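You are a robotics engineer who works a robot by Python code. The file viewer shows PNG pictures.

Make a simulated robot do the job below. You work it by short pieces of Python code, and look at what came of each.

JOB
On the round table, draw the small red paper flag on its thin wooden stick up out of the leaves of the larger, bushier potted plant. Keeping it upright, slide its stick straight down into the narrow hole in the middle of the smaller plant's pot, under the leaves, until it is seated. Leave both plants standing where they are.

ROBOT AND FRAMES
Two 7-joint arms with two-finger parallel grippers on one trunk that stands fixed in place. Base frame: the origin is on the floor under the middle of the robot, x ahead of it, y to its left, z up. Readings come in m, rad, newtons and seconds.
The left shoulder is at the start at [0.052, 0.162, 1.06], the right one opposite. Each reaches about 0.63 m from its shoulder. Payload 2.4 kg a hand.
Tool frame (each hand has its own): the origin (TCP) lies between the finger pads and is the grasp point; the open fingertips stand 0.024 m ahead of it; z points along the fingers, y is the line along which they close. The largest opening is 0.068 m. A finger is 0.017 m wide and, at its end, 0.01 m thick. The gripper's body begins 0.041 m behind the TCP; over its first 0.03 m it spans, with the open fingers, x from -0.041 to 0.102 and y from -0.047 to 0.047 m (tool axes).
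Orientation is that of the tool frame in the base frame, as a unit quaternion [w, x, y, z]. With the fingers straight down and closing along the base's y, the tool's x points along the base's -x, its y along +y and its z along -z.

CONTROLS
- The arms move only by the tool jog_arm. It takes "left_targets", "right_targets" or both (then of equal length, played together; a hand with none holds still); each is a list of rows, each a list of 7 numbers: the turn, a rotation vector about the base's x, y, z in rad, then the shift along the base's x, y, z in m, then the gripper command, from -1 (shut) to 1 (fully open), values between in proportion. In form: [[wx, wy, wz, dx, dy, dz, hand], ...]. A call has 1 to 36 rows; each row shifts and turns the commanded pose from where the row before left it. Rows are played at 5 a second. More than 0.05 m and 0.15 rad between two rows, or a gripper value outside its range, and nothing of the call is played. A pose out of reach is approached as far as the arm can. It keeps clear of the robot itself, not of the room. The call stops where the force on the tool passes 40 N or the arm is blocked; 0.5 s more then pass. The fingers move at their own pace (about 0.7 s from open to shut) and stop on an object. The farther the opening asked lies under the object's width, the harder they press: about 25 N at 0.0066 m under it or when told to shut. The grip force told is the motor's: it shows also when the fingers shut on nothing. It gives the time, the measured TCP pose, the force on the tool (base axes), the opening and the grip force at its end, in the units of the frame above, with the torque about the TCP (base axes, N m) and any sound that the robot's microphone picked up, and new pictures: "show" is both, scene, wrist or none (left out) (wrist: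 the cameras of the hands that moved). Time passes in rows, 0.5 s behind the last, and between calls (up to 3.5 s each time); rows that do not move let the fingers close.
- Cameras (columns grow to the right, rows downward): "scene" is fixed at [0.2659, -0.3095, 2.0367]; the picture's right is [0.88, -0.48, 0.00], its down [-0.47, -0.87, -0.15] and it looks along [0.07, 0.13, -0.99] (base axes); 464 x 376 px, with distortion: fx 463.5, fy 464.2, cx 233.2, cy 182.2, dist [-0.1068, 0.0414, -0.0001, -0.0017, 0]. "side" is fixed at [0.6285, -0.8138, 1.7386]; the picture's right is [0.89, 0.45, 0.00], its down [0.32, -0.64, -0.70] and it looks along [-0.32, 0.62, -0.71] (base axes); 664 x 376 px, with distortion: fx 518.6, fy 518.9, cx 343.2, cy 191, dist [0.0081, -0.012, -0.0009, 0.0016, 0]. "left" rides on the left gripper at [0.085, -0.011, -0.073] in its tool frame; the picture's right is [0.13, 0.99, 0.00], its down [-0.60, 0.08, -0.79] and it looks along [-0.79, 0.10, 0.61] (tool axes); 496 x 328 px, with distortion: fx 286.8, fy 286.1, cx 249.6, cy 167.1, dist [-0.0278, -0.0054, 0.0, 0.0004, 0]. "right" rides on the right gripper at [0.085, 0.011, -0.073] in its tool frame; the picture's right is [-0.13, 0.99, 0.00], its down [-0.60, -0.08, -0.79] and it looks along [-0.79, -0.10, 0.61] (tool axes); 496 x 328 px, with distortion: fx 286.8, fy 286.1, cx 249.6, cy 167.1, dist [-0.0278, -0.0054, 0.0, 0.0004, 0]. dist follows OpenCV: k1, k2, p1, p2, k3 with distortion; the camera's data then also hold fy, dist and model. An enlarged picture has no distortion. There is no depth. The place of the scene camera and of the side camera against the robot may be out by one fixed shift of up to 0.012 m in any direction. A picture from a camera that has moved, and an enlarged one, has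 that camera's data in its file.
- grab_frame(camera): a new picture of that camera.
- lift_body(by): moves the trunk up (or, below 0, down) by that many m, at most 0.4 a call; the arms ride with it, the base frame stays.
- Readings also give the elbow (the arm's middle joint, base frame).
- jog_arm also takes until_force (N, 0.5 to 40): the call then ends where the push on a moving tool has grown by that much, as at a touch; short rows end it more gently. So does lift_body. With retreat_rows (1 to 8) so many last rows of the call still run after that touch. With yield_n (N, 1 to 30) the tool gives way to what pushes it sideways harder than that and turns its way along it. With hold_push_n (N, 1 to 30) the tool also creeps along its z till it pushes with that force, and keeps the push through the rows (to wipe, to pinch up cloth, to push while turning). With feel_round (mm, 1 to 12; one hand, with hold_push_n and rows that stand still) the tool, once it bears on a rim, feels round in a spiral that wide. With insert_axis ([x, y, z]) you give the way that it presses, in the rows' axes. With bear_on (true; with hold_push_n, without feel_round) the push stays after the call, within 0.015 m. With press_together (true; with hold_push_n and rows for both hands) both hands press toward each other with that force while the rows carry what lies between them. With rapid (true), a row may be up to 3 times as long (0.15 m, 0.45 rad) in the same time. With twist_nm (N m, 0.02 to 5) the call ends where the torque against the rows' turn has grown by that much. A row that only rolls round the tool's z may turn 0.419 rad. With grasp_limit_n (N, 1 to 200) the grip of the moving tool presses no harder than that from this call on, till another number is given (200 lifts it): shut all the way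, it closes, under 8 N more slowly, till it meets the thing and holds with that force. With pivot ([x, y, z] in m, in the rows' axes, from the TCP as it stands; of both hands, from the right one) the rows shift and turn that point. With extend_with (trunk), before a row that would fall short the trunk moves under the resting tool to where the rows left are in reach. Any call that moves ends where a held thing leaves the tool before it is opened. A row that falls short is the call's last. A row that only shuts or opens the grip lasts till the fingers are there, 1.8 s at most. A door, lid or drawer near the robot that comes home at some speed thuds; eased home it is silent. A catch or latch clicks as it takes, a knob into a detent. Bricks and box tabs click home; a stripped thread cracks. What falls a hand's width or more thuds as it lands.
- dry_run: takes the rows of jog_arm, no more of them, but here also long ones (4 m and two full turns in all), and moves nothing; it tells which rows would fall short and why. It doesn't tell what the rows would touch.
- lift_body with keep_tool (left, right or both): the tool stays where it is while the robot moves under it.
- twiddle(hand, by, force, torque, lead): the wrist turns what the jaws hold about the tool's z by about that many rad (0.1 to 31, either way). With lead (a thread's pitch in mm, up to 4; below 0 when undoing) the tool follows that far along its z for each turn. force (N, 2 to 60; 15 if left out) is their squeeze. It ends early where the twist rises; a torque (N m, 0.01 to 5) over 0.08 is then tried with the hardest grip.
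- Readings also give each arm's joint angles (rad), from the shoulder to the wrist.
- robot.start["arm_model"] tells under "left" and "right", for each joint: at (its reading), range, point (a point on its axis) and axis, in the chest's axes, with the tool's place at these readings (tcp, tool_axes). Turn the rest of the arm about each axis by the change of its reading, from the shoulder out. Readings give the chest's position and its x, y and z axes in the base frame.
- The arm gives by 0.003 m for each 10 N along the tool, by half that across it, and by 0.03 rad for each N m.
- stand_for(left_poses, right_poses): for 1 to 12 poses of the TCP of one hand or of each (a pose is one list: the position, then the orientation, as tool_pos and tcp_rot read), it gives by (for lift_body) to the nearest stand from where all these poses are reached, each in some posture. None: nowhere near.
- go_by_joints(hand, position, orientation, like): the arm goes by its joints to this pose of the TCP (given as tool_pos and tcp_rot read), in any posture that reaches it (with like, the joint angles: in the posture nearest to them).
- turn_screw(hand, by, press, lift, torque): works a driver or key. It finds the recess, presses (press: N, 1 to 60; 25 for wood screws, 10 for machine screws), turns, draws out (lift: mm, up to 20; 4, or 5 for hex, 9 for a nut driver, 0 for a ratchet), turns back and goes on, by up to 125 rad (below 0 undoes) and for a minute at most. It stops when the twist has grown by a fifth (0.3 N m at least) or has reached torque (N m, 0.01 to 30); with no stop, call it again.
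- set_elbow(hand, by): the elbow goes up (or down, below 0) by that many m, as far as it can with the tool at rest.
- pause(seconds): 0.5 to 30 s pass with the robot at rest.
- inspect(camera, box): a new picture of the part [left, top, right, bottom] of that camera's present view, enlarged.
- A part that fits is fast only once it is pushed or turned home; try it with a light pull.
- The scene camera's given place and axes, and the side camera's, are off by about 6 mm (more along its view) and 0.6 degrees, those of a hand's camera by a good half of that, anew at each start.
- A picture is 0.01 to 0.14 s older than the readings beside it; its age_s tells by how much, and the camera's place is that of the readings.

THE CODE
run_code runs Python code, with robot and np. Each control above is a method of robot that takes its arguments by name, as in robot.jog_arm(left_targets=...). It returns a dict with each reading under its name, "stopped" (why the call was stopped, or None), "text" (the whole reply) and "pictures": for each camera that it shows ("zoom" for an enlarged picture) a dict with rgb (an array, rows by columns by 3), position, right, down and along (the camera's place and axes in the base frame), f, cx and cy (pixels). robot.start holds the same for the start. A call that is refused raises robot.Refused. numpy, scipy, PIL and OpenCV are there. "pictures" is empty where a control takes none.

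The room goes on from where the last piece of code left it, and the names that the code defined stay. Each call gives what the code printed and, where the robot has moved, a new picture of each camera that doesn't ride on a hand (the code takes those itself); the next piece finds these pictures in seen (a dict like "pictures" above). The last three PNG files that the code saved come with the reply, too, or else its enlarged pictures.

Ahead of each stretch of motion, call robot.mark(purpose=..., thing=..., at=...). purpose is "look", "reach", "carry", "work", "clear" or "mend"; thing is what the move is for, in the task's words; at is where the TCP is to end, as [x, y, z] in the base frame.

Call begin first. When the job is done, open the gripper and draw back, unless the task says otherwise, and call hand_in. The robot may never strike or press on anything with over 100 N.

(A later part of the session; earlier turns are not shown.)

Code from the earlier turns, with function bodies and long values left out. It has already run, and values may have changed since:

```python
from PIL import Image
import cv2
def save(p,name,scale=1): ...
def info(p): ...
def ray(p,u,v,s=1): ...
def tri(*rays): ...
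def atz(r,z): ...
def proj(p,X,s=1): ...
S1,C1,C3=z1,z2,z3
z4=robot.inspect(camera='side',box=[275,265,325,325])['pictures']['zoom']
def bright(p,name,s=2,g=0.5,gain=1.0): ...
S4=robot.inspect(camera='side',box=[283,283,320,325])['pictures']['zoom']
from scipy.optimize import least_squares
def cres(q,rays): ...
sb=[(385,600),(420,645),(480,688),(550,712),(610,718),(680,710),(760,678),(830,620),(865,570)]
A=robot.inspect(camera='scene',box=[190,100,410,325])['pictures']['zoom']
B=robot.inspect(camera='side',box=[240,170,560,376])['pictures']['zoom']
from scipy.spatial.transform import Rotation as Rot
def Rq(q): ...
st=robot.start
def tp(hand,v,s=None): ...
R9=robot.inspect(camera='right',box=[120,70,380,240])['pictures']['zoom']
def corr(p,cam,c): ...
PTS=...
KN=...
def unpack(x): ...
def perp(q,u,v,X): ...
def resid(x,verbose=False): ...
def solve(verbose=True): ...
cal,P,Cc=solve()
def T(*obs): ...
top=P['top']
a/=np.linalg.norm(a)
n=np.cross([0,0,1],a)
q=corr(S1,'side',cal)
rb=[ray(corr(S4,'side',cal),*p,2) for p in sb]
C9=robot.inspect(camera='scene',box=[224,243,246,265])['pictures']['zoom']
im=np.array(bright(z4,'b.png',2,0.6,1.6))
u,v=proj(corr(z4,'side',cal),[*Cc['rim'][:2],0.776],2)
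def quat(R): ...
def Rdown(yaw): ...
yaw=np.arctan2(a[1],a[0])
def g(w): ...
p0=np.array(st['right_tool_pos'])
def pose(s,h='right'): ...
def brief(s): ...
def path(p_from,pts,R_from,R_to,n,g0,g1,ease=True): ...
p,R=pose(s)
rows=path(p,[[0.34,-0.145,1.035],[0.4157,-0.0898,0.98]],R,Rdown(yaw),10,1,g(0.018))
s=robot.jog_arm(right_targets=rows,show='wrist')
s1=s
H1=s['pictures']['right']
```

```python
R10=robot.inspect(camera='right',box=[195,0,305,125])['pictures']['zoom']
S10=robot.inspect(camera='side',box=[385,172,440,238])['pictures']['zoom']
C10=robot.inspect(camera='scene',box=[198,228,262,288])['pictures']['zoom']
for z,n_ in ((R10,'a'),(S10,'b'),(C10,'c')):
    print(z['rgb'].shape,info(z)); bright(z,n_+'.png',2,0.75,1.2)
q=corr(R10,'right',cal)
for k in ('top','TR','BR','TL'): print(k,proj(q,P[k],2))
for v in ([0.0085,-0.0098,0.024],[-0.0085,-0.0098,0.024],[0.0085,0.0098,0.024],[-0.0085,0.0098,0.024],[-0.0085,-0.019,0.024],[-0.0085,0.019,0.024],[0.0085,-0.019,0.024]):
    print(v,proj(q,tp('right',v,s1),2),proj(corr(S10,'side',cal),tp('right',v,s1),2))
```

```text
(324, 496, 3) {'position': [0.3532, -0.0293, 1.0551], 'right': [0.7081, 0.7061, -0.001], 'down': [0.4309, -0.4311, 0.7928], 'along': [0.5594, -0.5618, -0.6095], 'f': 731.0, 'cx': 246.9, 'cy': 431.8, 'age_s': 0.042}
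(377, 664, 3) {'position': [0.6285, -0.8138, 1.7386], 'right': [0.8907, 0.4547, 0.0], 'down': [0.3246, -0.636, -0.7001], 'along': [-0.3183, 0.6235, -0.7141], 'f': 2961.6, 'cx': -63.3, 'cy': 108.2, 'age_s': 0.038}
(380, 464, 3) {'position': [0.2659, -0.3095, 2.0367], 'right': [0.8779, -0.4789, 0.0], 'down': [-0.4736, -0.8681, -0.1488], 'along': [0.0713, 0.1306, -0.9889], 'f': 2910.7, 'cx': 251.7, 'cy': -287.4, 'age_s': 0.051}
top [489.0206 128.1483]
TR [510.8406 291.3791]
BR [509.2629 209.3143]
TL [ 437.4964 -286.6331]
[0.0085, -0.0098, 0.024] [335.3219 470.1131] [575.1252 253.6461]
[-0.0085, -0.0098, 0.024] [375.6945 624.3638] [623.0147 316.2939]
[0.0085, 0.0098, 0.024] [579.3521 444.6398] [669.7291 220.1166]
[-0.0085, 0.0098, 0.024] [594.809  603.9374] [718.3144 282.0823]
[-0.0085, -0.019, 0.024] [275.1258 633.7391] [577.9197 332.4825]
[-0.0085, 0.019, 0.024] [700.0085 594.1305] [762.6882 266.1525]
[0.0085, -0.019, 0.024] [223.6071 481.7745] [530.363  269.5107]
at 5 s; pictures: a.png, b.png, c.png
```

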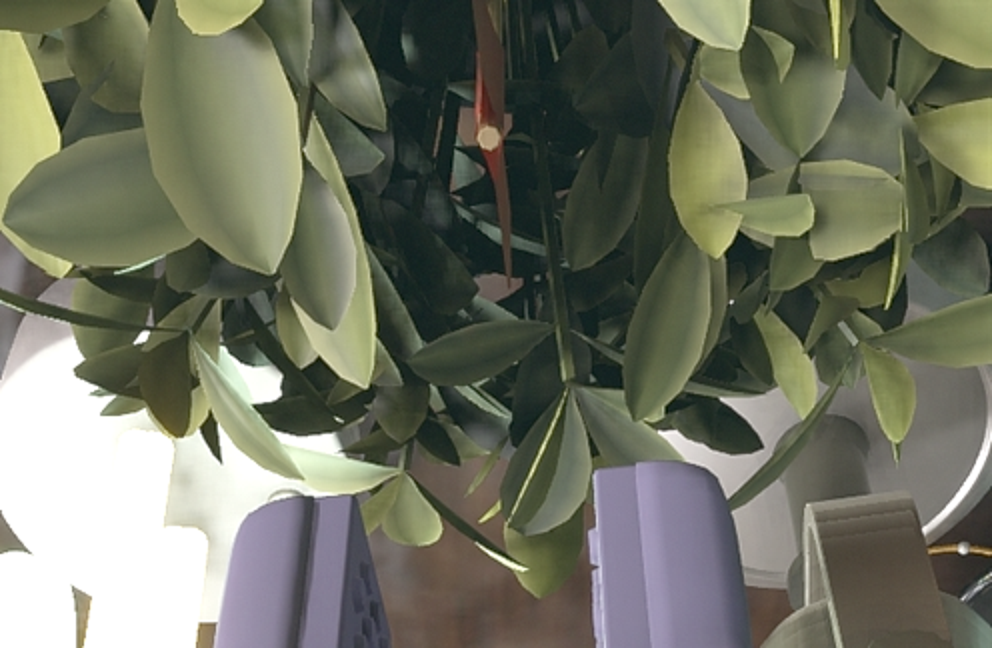

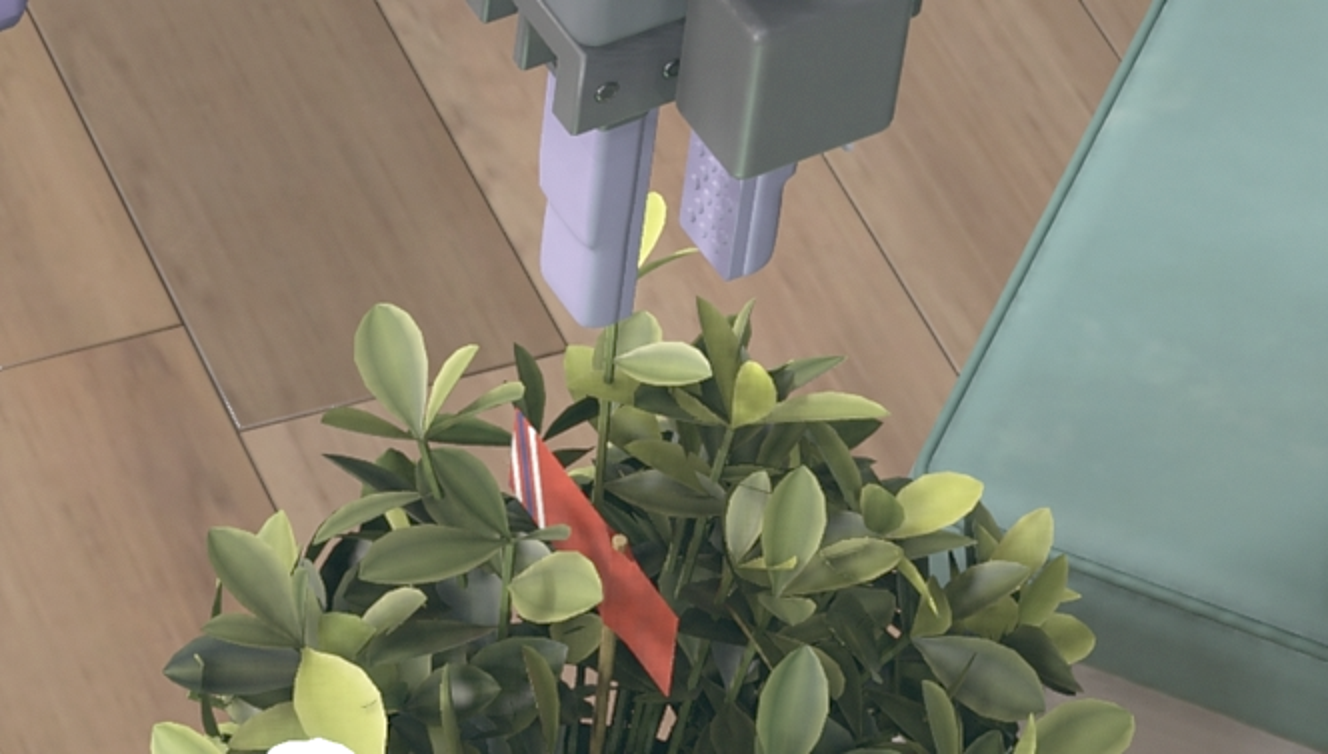

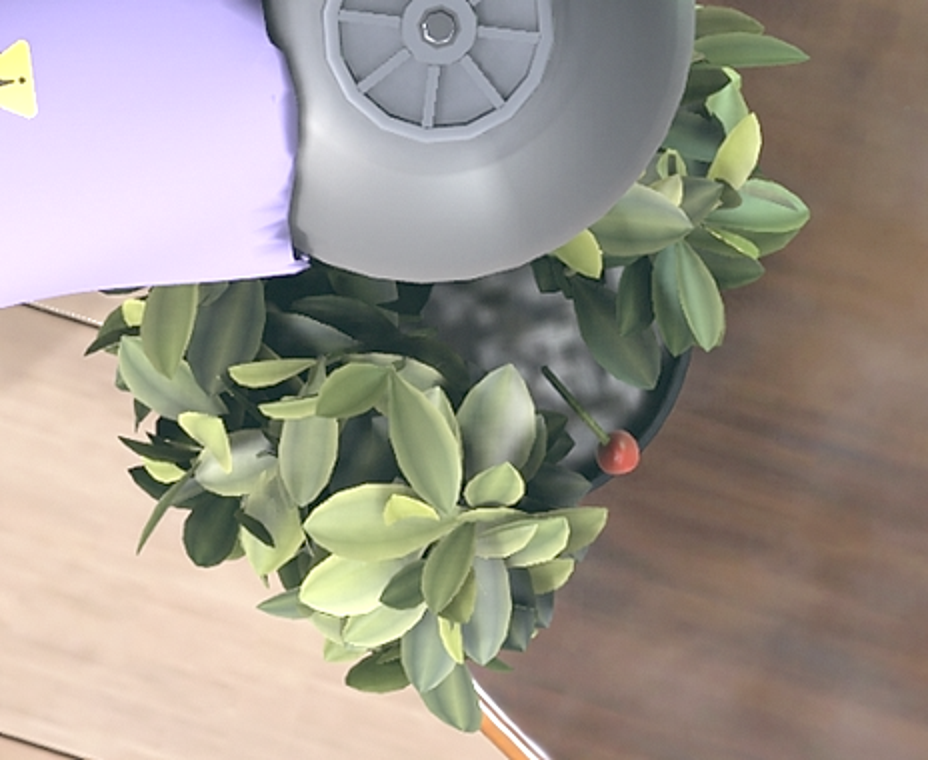

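```python
MOUNT=np.array([0.085,0.011,-0.073])
def camstate(p,s):
    R=Rq(s['right_tcp_rot']); 
    return {'right_tool_pos':np.array(p['position'])-R@MOUNT,'right_tcp_rot':s['right_tcp_rot']}
gf=robot.grab_frame(camera='right'); print(gf['text']); print(info(gf['pictures']['right'])); print(info(H1))
c0s=camstate(R9,st); c1s=camstate(R10,s1); print(c0s,c1s)
KN=[(k[0],k[1],k[2],k[3],k[4],c0s if k[4]=='right' else k[5],k[6],k[7]) for k in KN]
KN+=[('right',R10,357,494,'right',c1s,[0.0085,-0.009,0.024],0.0007),('right',R10,595,468,'right',c1s,[0.0085,0.009,0.024],0.0007),
     ('side',S10,631,316,'right',c1s,[-0.0085,-0.009,0.024],0.0006),('side',S10,722,279,'right',c1s,[-0.0085,0.009,0.024],0.0006),('side',S10,680,220,'right',c1s,[0.0085,0.009,0.024],0.0006)]
PTS['top'].append(('right',R10,488,137)); PTS['TR'].append(('right',R10,510,288))
cal,P,Cc=solve()
```

```text
taken
{'position': [0.3532, -0.0293, 1.0551], 'right': [0.7081, 0.7061, -0.001], 'down': [0.4309, -0.4311, 0.7928], 'along': [0.5594, -0.5618, -0.6095], 'f': 286.8, 'cx': 249.6, 'cy': 167.1, 'fy': 286.1, 'dist': [-0.0278, -0.0054, 0.0, 0.0004, 0.0], 'model': 'radial', 'age_s': 0.042}
{'position': [0.3532, -0.0293, 1.0551], 'right': [0.7081, 0.7061, -0.001], 'down': [0.4309, -0.4311, 0.7928], 'along': [0.5594, -0.5618, -0.6095], 'f': 286.8, 'cx': 249.6, 'cy': 167.1, 'fy': 286.1, 'dist': [-0.0278, -0.0054, 0.0, 0.0004, 0.0], 'model': 'radial', 'age_s': 0.042}
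{'right_tool_pos': array([ 0.2377, -0.2241,  0.9815]), 'right_tcp_rot': [-0.001, -0.001, 1.0, -0.001]} {'right_tool_pos': array([ 0.4138, -0.0899,  0.9821]), 'right_tcp_rot': [0.0, 0.323, 0.947, 0.0]}
top side [ 0.1 -0. ]
top scene [-0.1  0.1]
top right [0. 0.]
TL side [ 0. -0.]
TL scene [-0.  0.]
TR side [-0.1  0.2]
TR scene [-0.4 -0.1]
TR right [0.2 0.3]
BR side [-0.1  0. ]
BR scene [ 0.  -0.1]
BL side [ 0.  -0.2]
BL scene [0.3 0.1]
BL right [ 0.1 -0.2]
cl1 side [-0.  0.]
cl1 scene [ 0. -0.]
cl2 side [-0.2  0. ]
cl2 scene [ 0.1 -0.1]
berry side [-0.1  0. ]
berry scene [ 0. -0.]
stem side [-0.1 -0. ]
stem scene [ 0.1 -0.1]
stem right [-0.  -0.1]
btn side [-0.1  0.1]
btn right [0.1 0.1]
known side right [-0.3 -0.3]
known side right [0.5 0.6]
known side right [-0.3  0.1]
known side left [0.2 1.1]
known side left [-0.4  0.7]
known side left [-0.  -0.1]
known side left [0.4 0.5]
known scene left [-0.6  0.1]
known scene left [ 0.2 -0.1]
known right right [-0.2 -0.2]
known right right [0.3 1. ]
known right right [-0.  -0.2]
known right right [0.1 0.2]
known right right [-0.3 -0.2]
known right right [-0.2 -0.1]
known side right [ 0.1 -0.2]
known side right [0.7 0.3]
known side right [-0.5 -0.2]
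rim [ 0.2 -0.3 -0.1  0.1  0.3 -0.   0.1 -0.2  0.   0.3 -0.1 -0.2 -0.4  0.2
  0.1 -0.  -0.1  0.1]
table [-0.2 -2.3 -0.2  1.  -3.2 -1.4  1.3 -0.4  0.1  2.6 -1.1  0.1  1.5  0.3
 -0.3  0.4  0.4  1.3 -0.8 -0.8 -0.4 -1.5  3.2  1.9  1.1  0.9 -4.5]
lamptop [ 0.2  0.2 -0.3 -0.1  0.2 -0.4  0.1  0.4 -0.3 -0.6  0.6  0.4 -0.4]
{'shift': array([-0.0028,  0.0051, -0.004 ]), 'gap': np.float64(0.0007396622854572477), 'scene': (array([-0.0008, -0.0011,  0.0011]), array([ 0.0006, -0.0098, -0.0068])), 'side': (array([-0.0006,  0.0003,  0.0087]), array([-0.0077, -0.0011,  0.0022])), 'right': (array([0.0007, 0.0004, 0.0023]), array([-0.0074,  0.0017, -0.001 ]))}
top [ 0.4143 -0.0906  0.8839] [0.0004 0.0005 0.0008]
TL [ 0.3838 -0.0668  0.8819] [0.0005 0.0008 0.0013]
TR [ 0.4307 -0.1029  0.8828] [0.0005 0.0005 0.0008]
BR [ 0.4314 -0.1039  0.8625] [0.0006 0.0008 0.0014]
BL [ 0.3842 -0.0673  0.8609] [0.0005 0.0007 0.0011]
cl1 [ 0.3973 -0.1049  0.8904] [0.0005 0.0008 0.0013]
cl2 [ 0.3747 -0.0949  0.8972] [0.0005 0.0008 0.0013]
berry [ 0.2604 -0.336   0.7931] [0.0009 0.0009 0.0016]
stem [ 0.2549 -0.3138  0.7763] [0.0008 0.0007 0.0014]
btn [ 0.4984 -0.2522  0.7383] [0.0009 0.001  0.0017]
rim [ 0.2513 -0.2985  0.7815  0.0422] [0.001  0.0012 0.0011 0.0012]
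table [ 0.482  -0.2966  0.6947  0.2876] [0.0014 0.0013 0.0028 0.0012]
lamptop [ 0.4732 -0.2704  0.7358  0.0488] [0.0009 0.0009 0.0018 0.0004]
at 5 s; pictures: none, as the robot has not moved
```

```python
robot.mark(purpose='reach',thing='small red paper flag',at=[0.4143,-0.0906,0.885])
d=np.array([0.0005,-0.0008,-0.0965])
w=np.array([0.2,0.25,0.25,0.2,0.1])
rows=[[0,0,0,*(d*k),g(0.018)] for k in w]
s=robot.jog_arm(right_targets=rows,until_force=4,show='wrist'); brief(s); s2=s
H2=s['pictures']['right']
R11=robot.inspect(camera='right',box=[170,60,330,230])['pictures']['zoom']
S11=robot.inspect(camera='side',box=[380,185,440,250])['pictures']['zoom']
save(H2,'a.png',2); bright(R11,'b.png',2,0.75,1.2); bright(S11,'c.png',2,0.75,1.2)
print(camstate(R11,s2))
q=corr(R11,'right',cal)
for k in ('top','TR','BR','TL','BL'): print(k,proj(q,P[k],2))
```

```text
{'stopped': "stopped in row 4 (right hand): the force on the tool changed by as much as was asked; the commanded pose now lies on the row's line, as far along as the tool got", 'time_s': 9.1, 'right_tool_pos': [0.4136, -0.0908, 0.9043], 'right_tcp_rot': [0.001, 0.323, 0.947, 0.001], 'right_force': [0.2, -0.1, 0.0], 'right_moment': [0.04, -0.01, 0.03], 'right_grip_width': 0.0174, 'right_grip_force': 0.1, 'right_joint angles': [1.435, 0.503, -1.511, 1.445, 1.382, -1.496, 1.602], 'right_elbow': [0.2569, -0.2514, 1.0913], "right joints allow a turn about the tool's z of": [1.396, -4.538], 'chest position': [0.0286, 0.0023, 1.1418]}
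{'right_tool_pos': array([ 0.4134, -0.0905,  0.9048]), 'right_tcp_rot': [0.001, 0.323, 0.947, 0.001]}
top [495.0173 207.4986]
TR [517.6696 319.0633]
BR [513.5687 218.0964]
TL [ 439.6064 -142.3895]
BL [ 445.0038 -240.192 ]
at 9 s; pictures: scene, side, a.png, b.png, c.png
```

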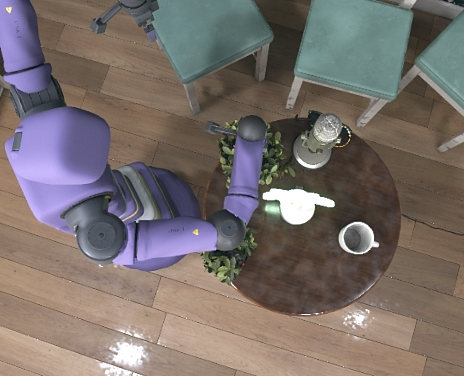

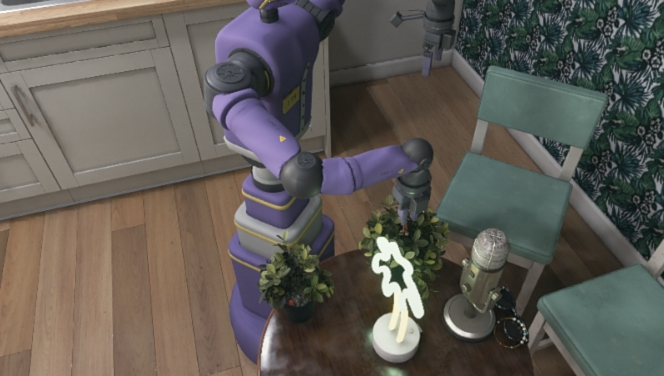

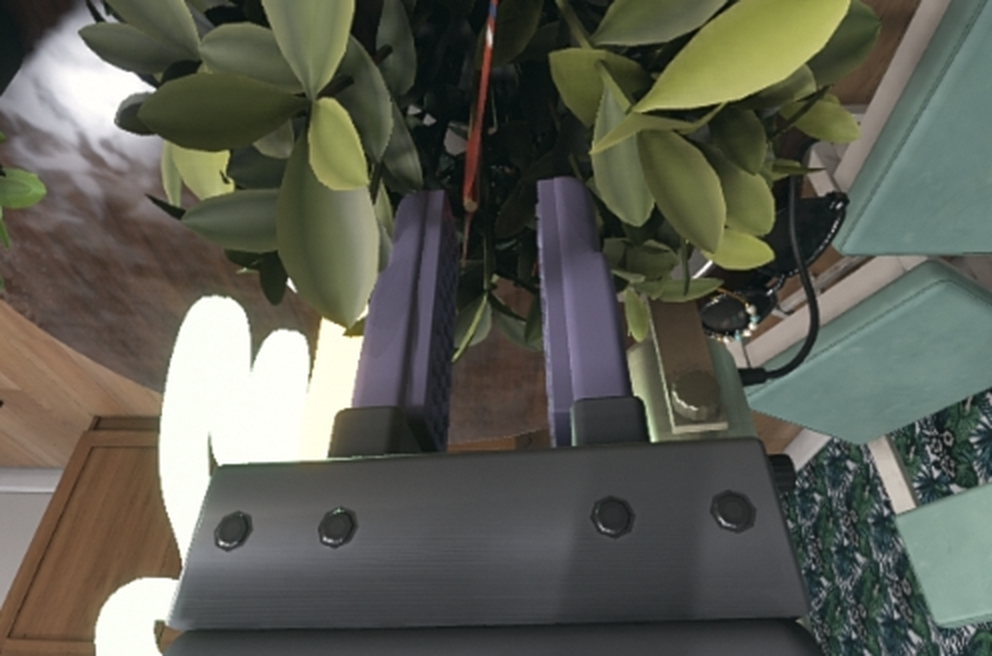

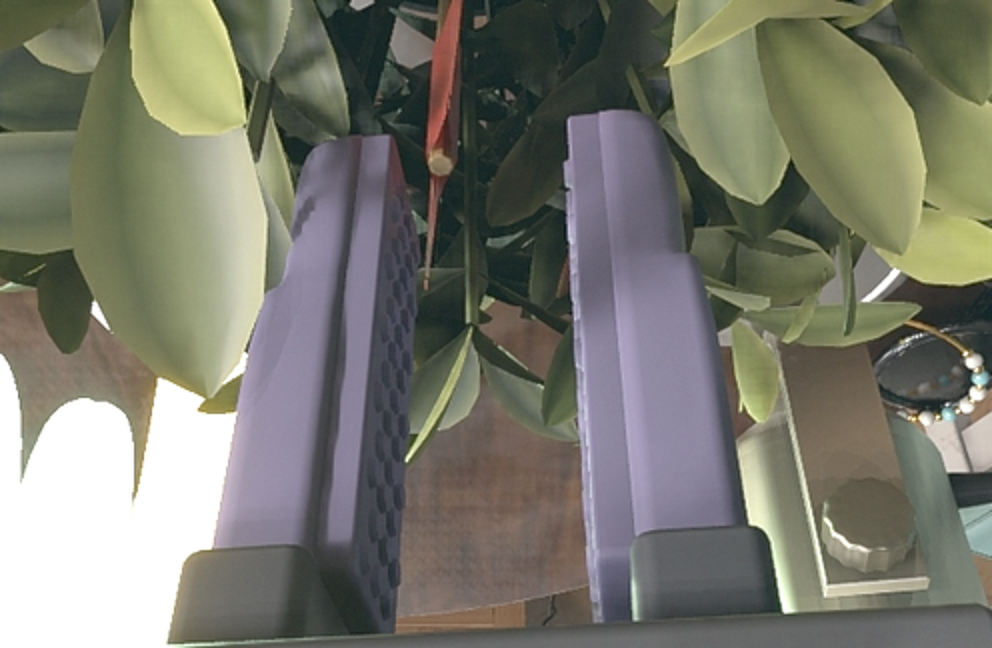

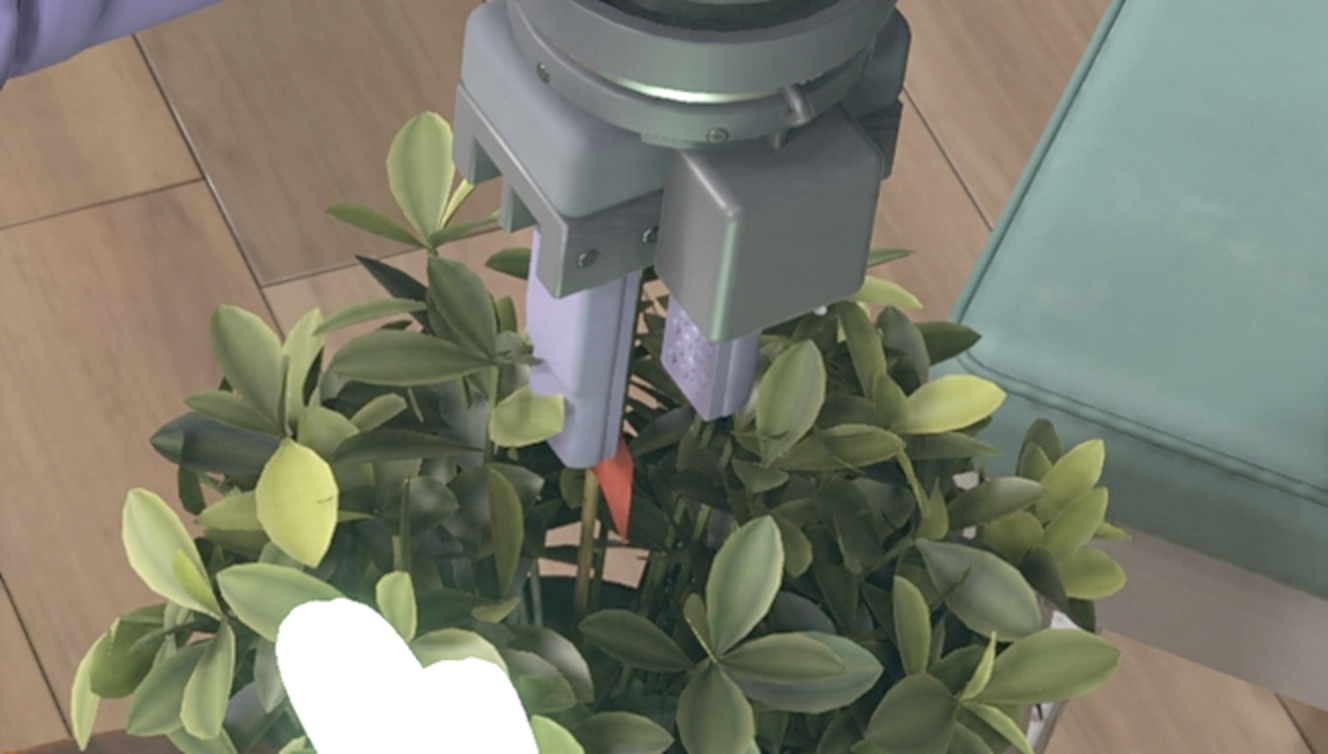

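```python
S12=robot.inspect(camera='side',box=[350,170,470,300])['pictures']['zoom']
C12=robot.inspect(camera='scene',box=[205,105,305,205])['pictures']['zoom']
B2=robot.inspect(camera='side',box=[240,170,560,376])['pictures']['zoom']
A2=robot.inspect(camera='scene',box=[190,100,410,325])['pictures']['zoom']
S1b=robot.inspect(camera='side',box=[385,195,435,245])['pictures']['zoom']
save(S1b,'a.png',2); save(C12,'b.png',2); save(S12,'c.png',2)
```

```text
at 9 s; pictures: a.png, b.png, c.png
```

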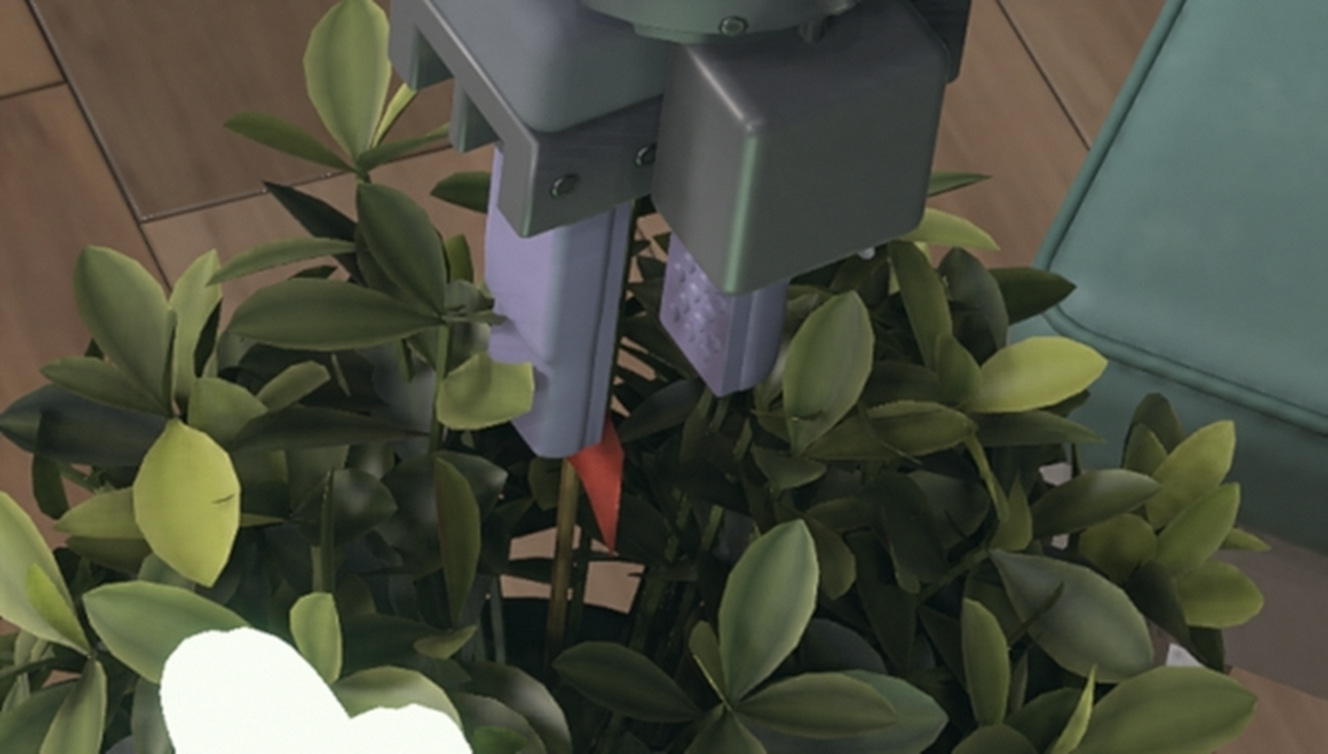

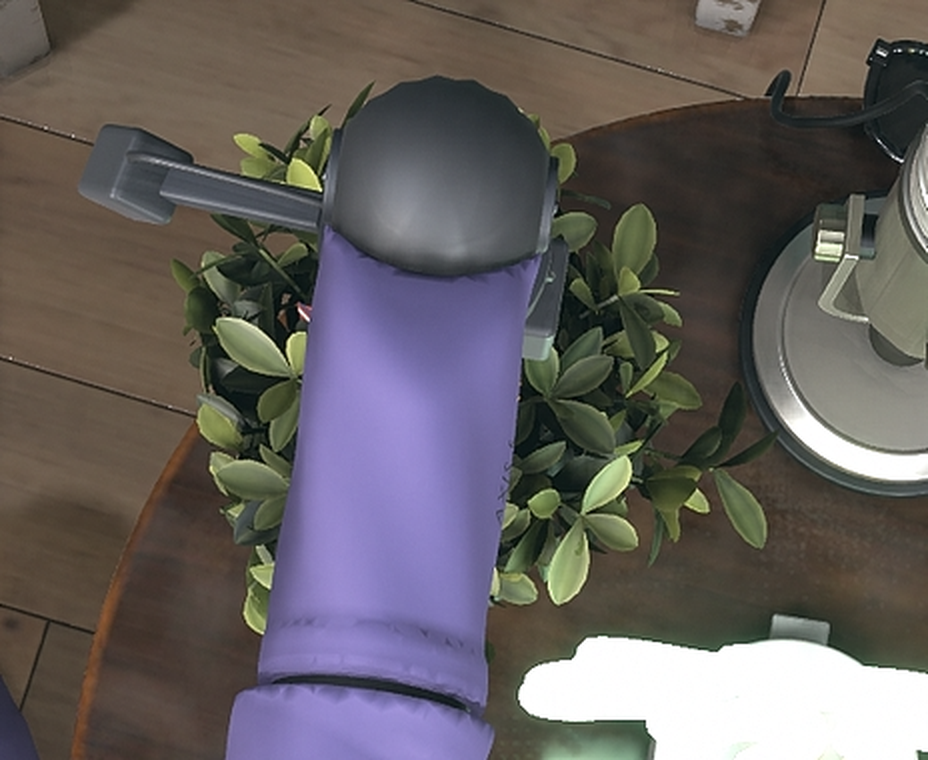

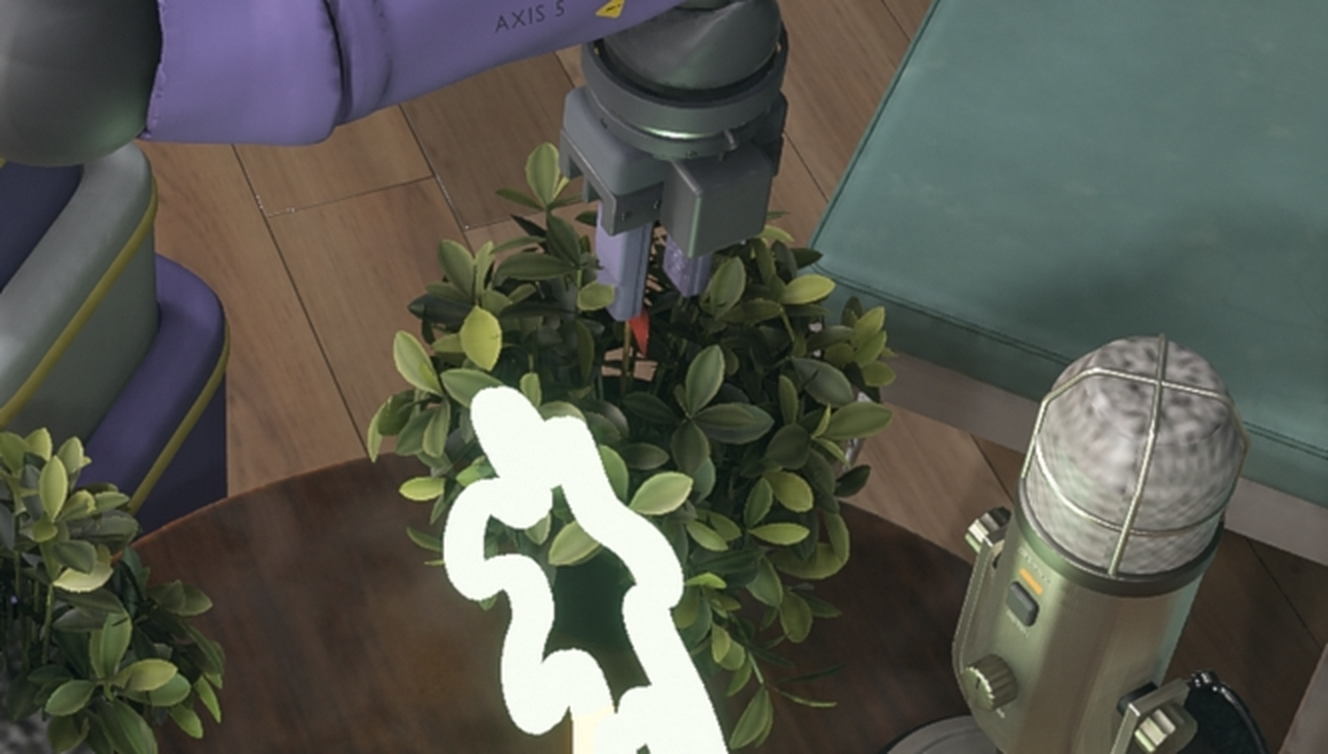

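```python
def T(*obs): return tri(*[ray(corr(p,cam,cal),u,v,2) for cam,p,u,v in obs])
print('cl2 now',T(('side',S1b,358,168),('scene',C12,297,380),('right',H2,310,97)),P['cl2'])
# enlarged old and new scene views of the plant
def crop(p,box,s,name):
    im=Image.fromarray(np.asarray(p['rgb'])).crop(box); im=im.resize((im.width*s,im.height*s),Image.BICUBIC); return im
Image.fromarray(np.hstack([np.array(crop(A,(80,20,240,160),4,'')),np.array(crop(A2,(80,20,240,160),4,''))])).save('a.png')
Image.fromarray(np.hstack([np.array(crop(B,(255,20,440,240),4,'')),np.array(crop(B2,(255,20,440,240),4,''))])).save('b.png')
save(H2,'c.png',2)
```

```text
cl2 now (array([ 0.3673, -0.0849,  0.8962]), [0.0008258713804448266, 0.0009910834567262103, 0.0006599013587025883]) [ 0.3747 -0.0949  0.8972]
at 9 s; pictures: a.png, b.png, c.png
```

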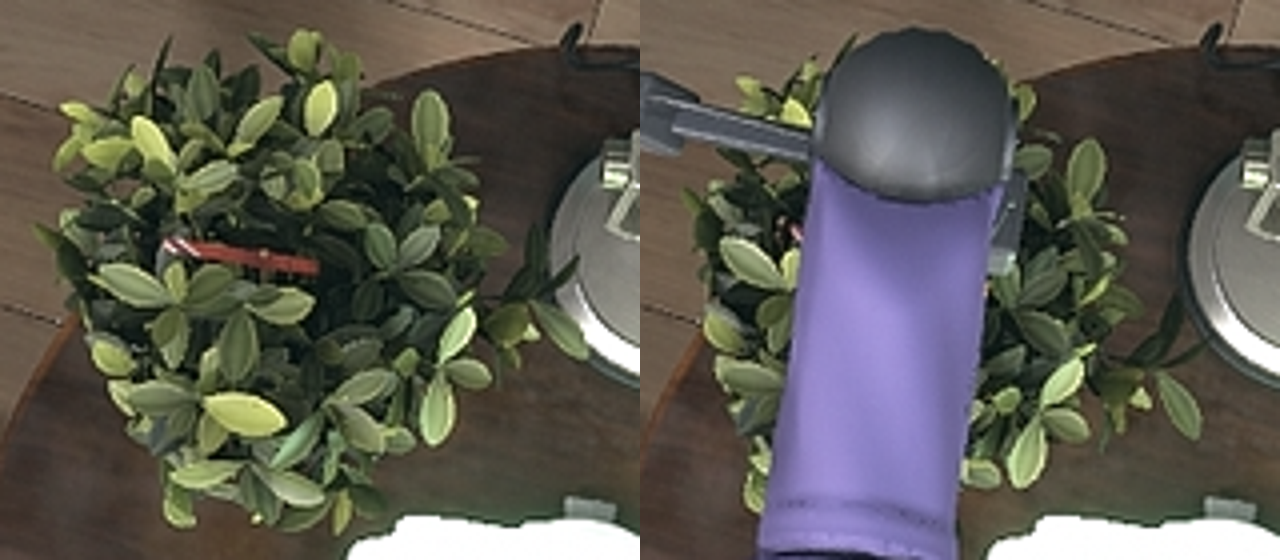

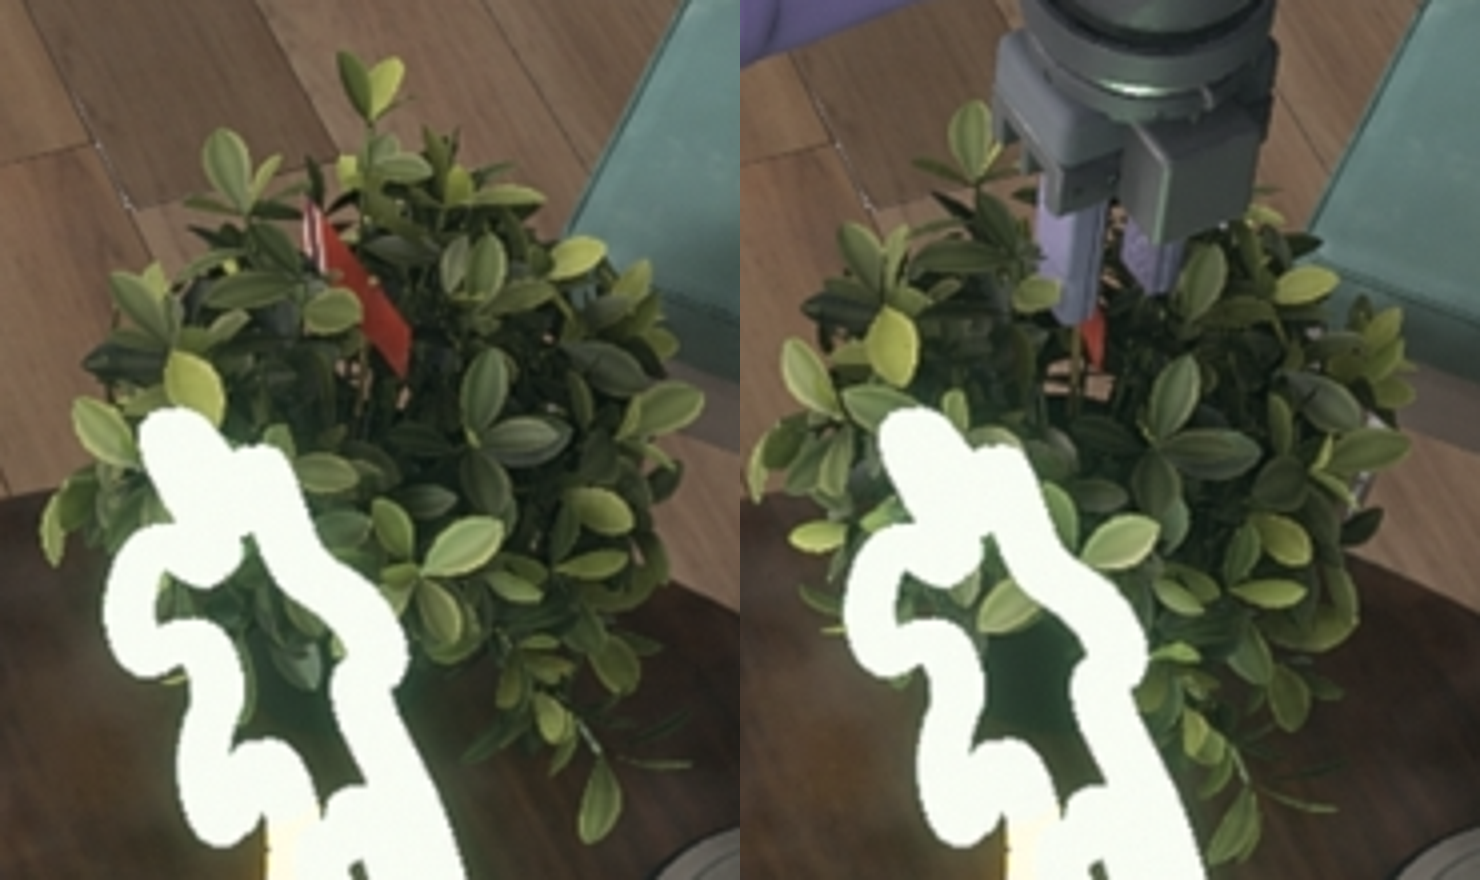

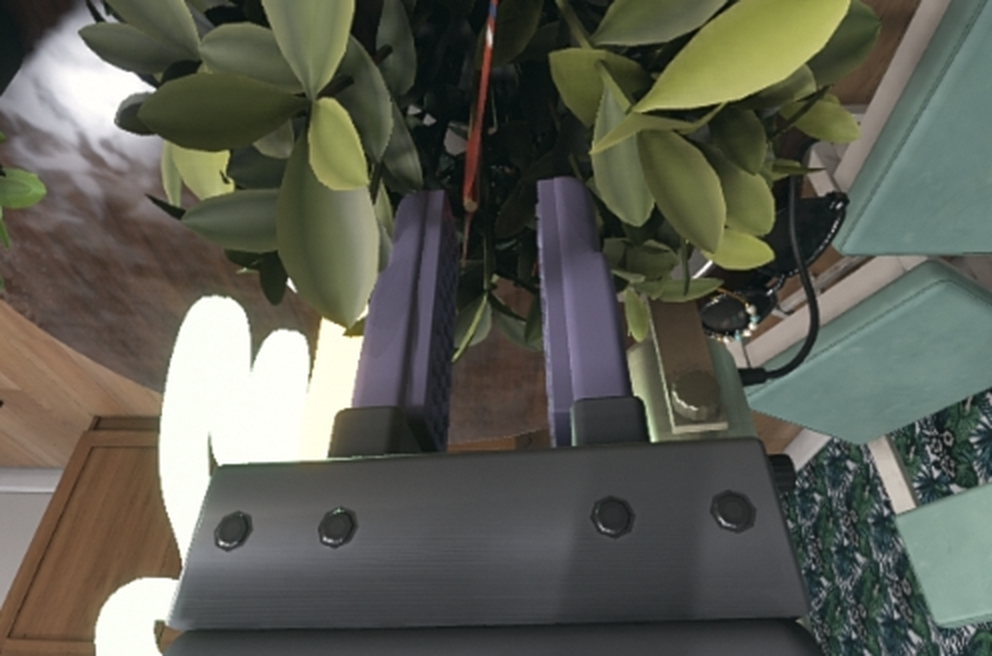

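```python
def fa(x,y,right=False): return ((x-(640 if right else 0))/4+80)*2-0.5,(y/4+20)*2-0.5
def fb(x,y,right=False): return ((x-(740 if right else 0))/4+255)*2-0.5,(y/4+20)*2-0.5
M={ # before obs, after obs
 'cl2':([('side',S1,382,232),('scene',C1,150,465)],[('side',S1b,358,168),('scene',C12,297,380),('right',H2,310,97)]),
 'cl1':([('side',S1,497,365),('scene',C1,352,460)],[('side',S1b,447,318)]),
 'clr':([('side',S1,855,700),('scene',C1,812,362)],[('side',S1b,728,710),('scene',C12,548,398)]),
 'clf':([('side',B,*fb(421,575)),('scene',A,*fa(440,365))],[('side',B2,*fb(1081,562,1)),('scene',C12,581,515)]),
 'far':([('side',B,*fb(590,843)),('scene',A,*fa(586,360))],[('side',B2,*fb(1211,866,1)),('scene',C12,762,548)]),
 'yl':([('side',S1,228,508),('scene',A,*fa(203,403))],[('side',S1b,180,418)]),
 'y2':([('side',S1,1120,295),('scene',A,*fa(322,78))],[('side',S1b,1106,365)]),
}
X0={k:T(*v[0]) for k,v in M.items()}
for k in X0: print(k,X0[k], T(*M[k][1]) if len(M[k][1])>1 else '')
piv=np.array([0.4143,-0.0906,0.70])
def rr_(x):
    R=Rot.from_rotvec(x[:3]).as_matrix(); return np.concatenate([perp(corr(p,cam,cal),u,v,piv+x[3:]+R@(X0[k][0]-piv)) for k in M for cam,p,u,v in M[k][1]])/0.001
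f=least_squares(rr_,np.zeros(6),loss='soft_l1'); print(np.degrees(f.x[:3]),f.x[3:],np.round(f.fun,1))
Rp=Rot.from_rotvec(f.x[:3]).as_matrix(); mv=lambda X: piv+f.x[3:]+Rp@(X-piv)
for k in ('top','TR','BR','TL'):
    print(k,mv(P[k]),proj(corr(R11,'right',cal),mv(P[k]),2),proj(corr(S1b,'side',cal),mv(P[k]),2),proj(corr(C12,'scene',cal),mv(P[k]),2))
print('top by hand ray',atz(ray(corr(R11,'right',cal),439,162,2),0.8839),'TR',atz(ray(corr(R11,'right',cal),427,290,2),0.8828),'BR',atz(ray(corr(S1b,'side',cal),613,550,2),0.8625),'TL',atz(ray(corr(C12,'scene',cal),298,303,2),0.8819))
```

```text
cl2 (array([ 0.3747, -0.0949,  0.8972]), [0.00017366612958760153, 0.0001736661295874546]) (array([ 0.3673, -0.0849,  0.8962]), [0.0008258713804448266, 0.0009910834567262103, 0.0006599013587025883])
cl1 (array([ 0.3973, -0.1049,  0.8904]), [4.058575678399087e-05, 4.058575678402566e-05]) 
clr (array([ 0.4581, -0.1158,  0.8612]), [0.0006680455809749934, 0.0006680455809750523]) (array([ 0.4433, -0.1249,  0.8609]), [1.6663424825179974e-05, 1.666342482532715e-05])
clf (array([ 0.4584, -0.1548,  0.8451]), [0.00020300586713351863, 0.00020300586713347917]) (array([ 0.4361, -0.1637,  0.8482]), [0.0006653794879767788, 0.0006653794879768363])
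far (array([ 0.5246, -0.1729,  0.7771]), [0.0003827593483027374, 0.00038275934830269364]) (array([ 0.4972, -0.1975,  0.78  ]), [2.958074481522578e-05, 2.9580744815128923e-05])
yl (array([ 0.3672, -0.1273,  0.8665]), [0.0001322149947078279, 0.000132214994707839]) 
y2 (array([ 0.4685, -0.0369,  0.8731]), [8.550695892893339e-05, 8.550695892877282e-05]) 
[ -1.6531  -0.6488 -12.8012] [-0.006  -0.0047 -0.0005] [ 0.3  0.7 -1.  -0.5 -0.6  0.4 -0.5  0.   0.9 -0.5  0.7 -0.8 -0.8  0.5
 -0.1 -0.6 -0.2 -0.2 -0.   0.1 -1.2  0.2  0.6  0.4]
top [ 0.4069 -0.0898  0.8834] [451.8187 164.0027] [595.7428 349.2314] [406.3465 344.221 ]
TR [ 0.4201 -0.1054  0.8828] [443.9437 288.8221] [640.5443 458.5946] [463.4188 366.5082]
BR [ 0.4207 -0.1072  0.8626] [442.1153 190.2086] [627.2034 560.018 ] [465.2692 382.8897]
TL [ 0.3824 -0.0599  0.8803] [ 483.7302 -223.4844] [516.4169 168.7487] [299.7336 303.278 ]
top by hand ray [ 0.4054 -0.0903  0.8839] TR [ 0.4188 -0.1071  0.8828] BR [ 0.4182 -0.1064  0.8625] TL [ 0.3818 -0.0599  0.8819]
at 9 s; pictures: none, as the robot has not moved
```

```python
R12=robot.inspect(camera='right',box=[255,20,385,175])['pictures']['zoom']
R13=robot.inspect(camera='right',box=[130,30,245,180])['pictures']['zoom']
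S13=robot.inspect(camera='side',box=[398,200,432,232])['pictures']['zoom']
bright(R12,'a.png',2,0.65,1.3); bright(R13,'b.png',2,0.65,1.3); bright(S13,'c.png',2,0.6,1.5)
```

```text
at 9 s; pictures: a.png, b.png, c.png
```

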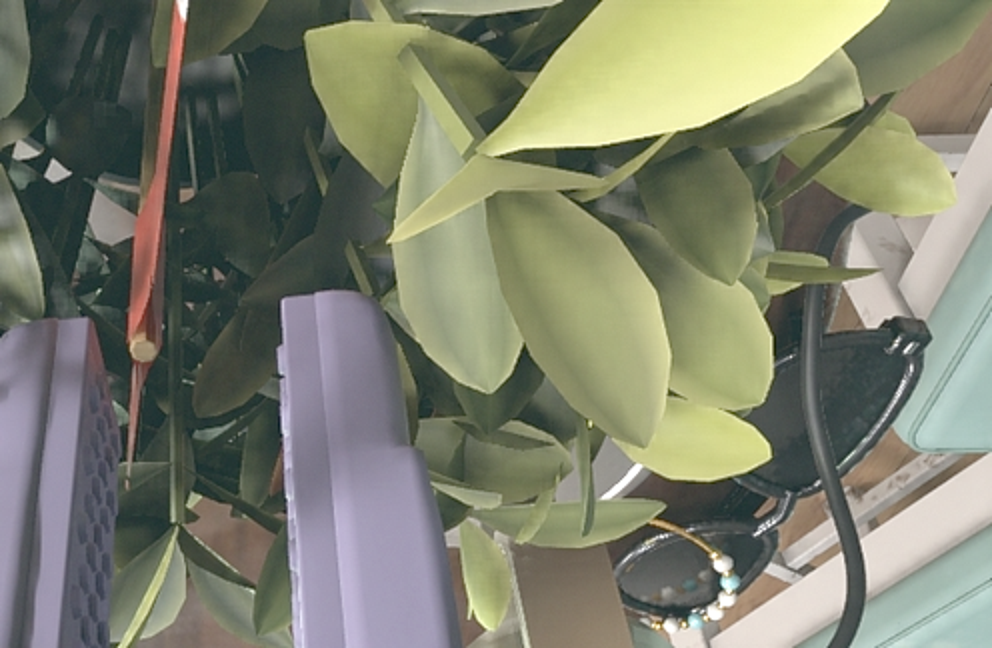

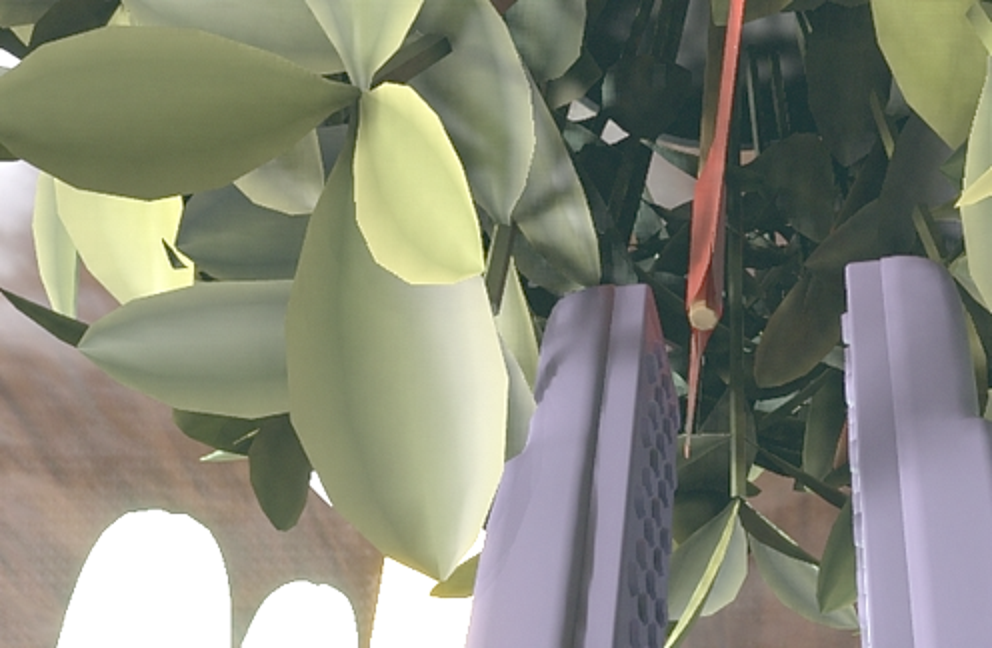

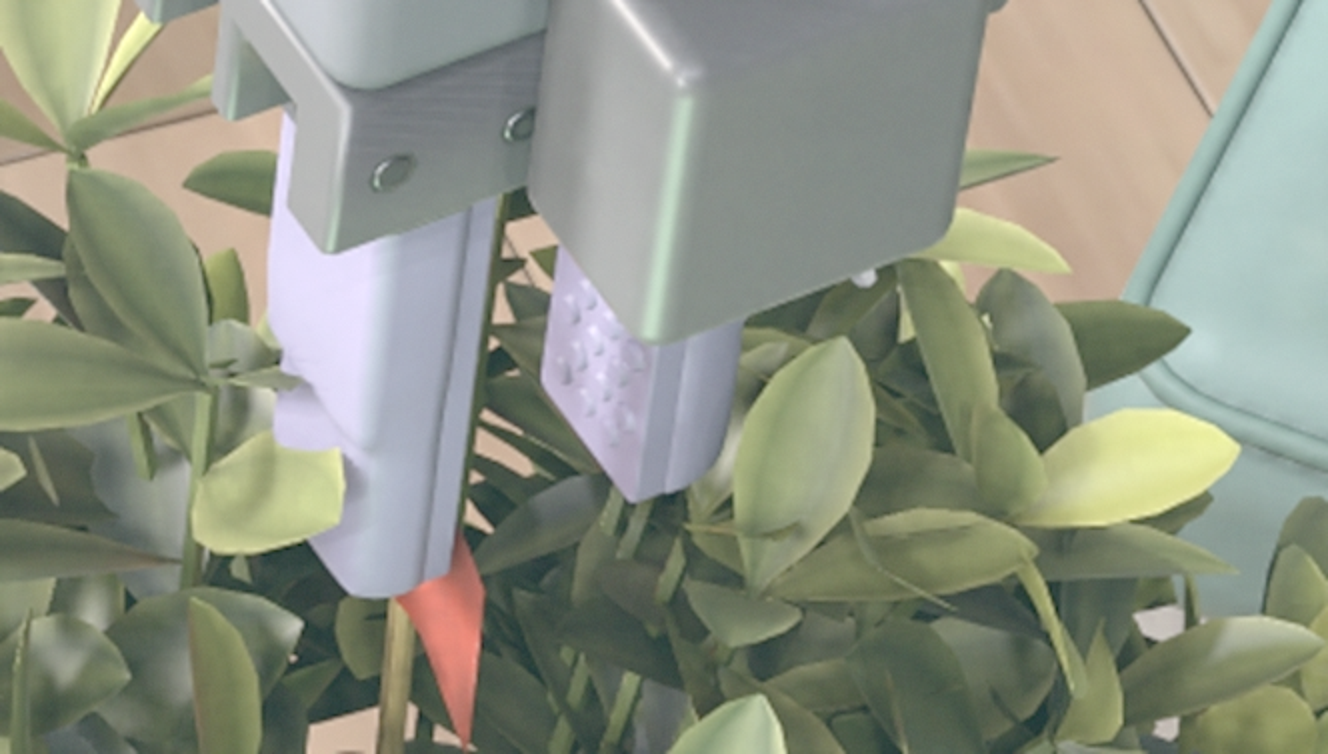

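```python
top0=P['top']; a0=(P['TR']-P['TL']);a0[2]=0;a0/=np.linalg.norm(a0); n0=np.cross([0,0,1],a0)
def rel(X): d=X-top0; return np.round(np.array([d@a0,d@n0,d[2]])*1000,1)
for nm,c_,r_ in (('bright tip',(571,455),(368,387)),('small tip',(475,430),(335,330)),('cl1',(352,460),(305,140)),('cl2 tip',(150,335),(208,33)),('cl2 leaf',(322,375),(310,85)),
                 ('far a',(730,225),(637,420)),('far b',(335,38),(718,257)),('far c',(480,150),(718,208)),('far d',(545,250),(567,268)),('clr',(812,362),(568,383))):
    X,e=T(('scene',C1,*c_),('right',R10,*r_)); print(nm,rel(X),np.round(np.array(e)*1000,1),'side',np.round(proj(corr(S1,'side',cal),X,2)))
for nm,X in (('cl1',P['cl1']),('cl2',P['cl2'])): print(nm,rel(X),proj(corr(R10,'right',cal),X,2))
bright(C1,'a.png',2,0.65,1.3); bright(S1,'b.png',2,0.65,1.3); bright(R10,'c.png',2,0.65,1.3)
```

```text
bright tip [ 21.6 -18.1  14. ] [0.3 0.3] side [618. 451.]
small tip [  9.4 -18.8  20.8] [0.1 0.1] side [573. 361.]
cl1 [ -4.6 -20.8   3.8] [0.5 0.5] side [502. 377.]
cl2 tip [-31.1 -18.6  41.1] [1. 1.] side [441.  69.]
cl2 leaf [-11.8 -15.1  11.9] [2.7 2.7] side [515. 292.]
far a [36.3 14.9  6.6] [0.1 0.1] side [871. 480.]
far b [-13.9  20.1  52.7] [1.7 1.7] side [750.   6.]
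far c [ 5.5 22.1  9.2] [3.7 3.7] side [803. 302.]
far d [14.3  7.9  5.7] [0.2 0.2] side [746. 393.]
clr [ 49.7   5.7 -22.2] [0.2 0.2] side [843. 699.]
cl1 [ -4.8 -21.7   6.4] [291.6843 147.9461]
cl2 [-28.8 -27.6  13.3] [167.7277 -52.0816]
at 9 s; pictures: a.png, b.png, c.png
```

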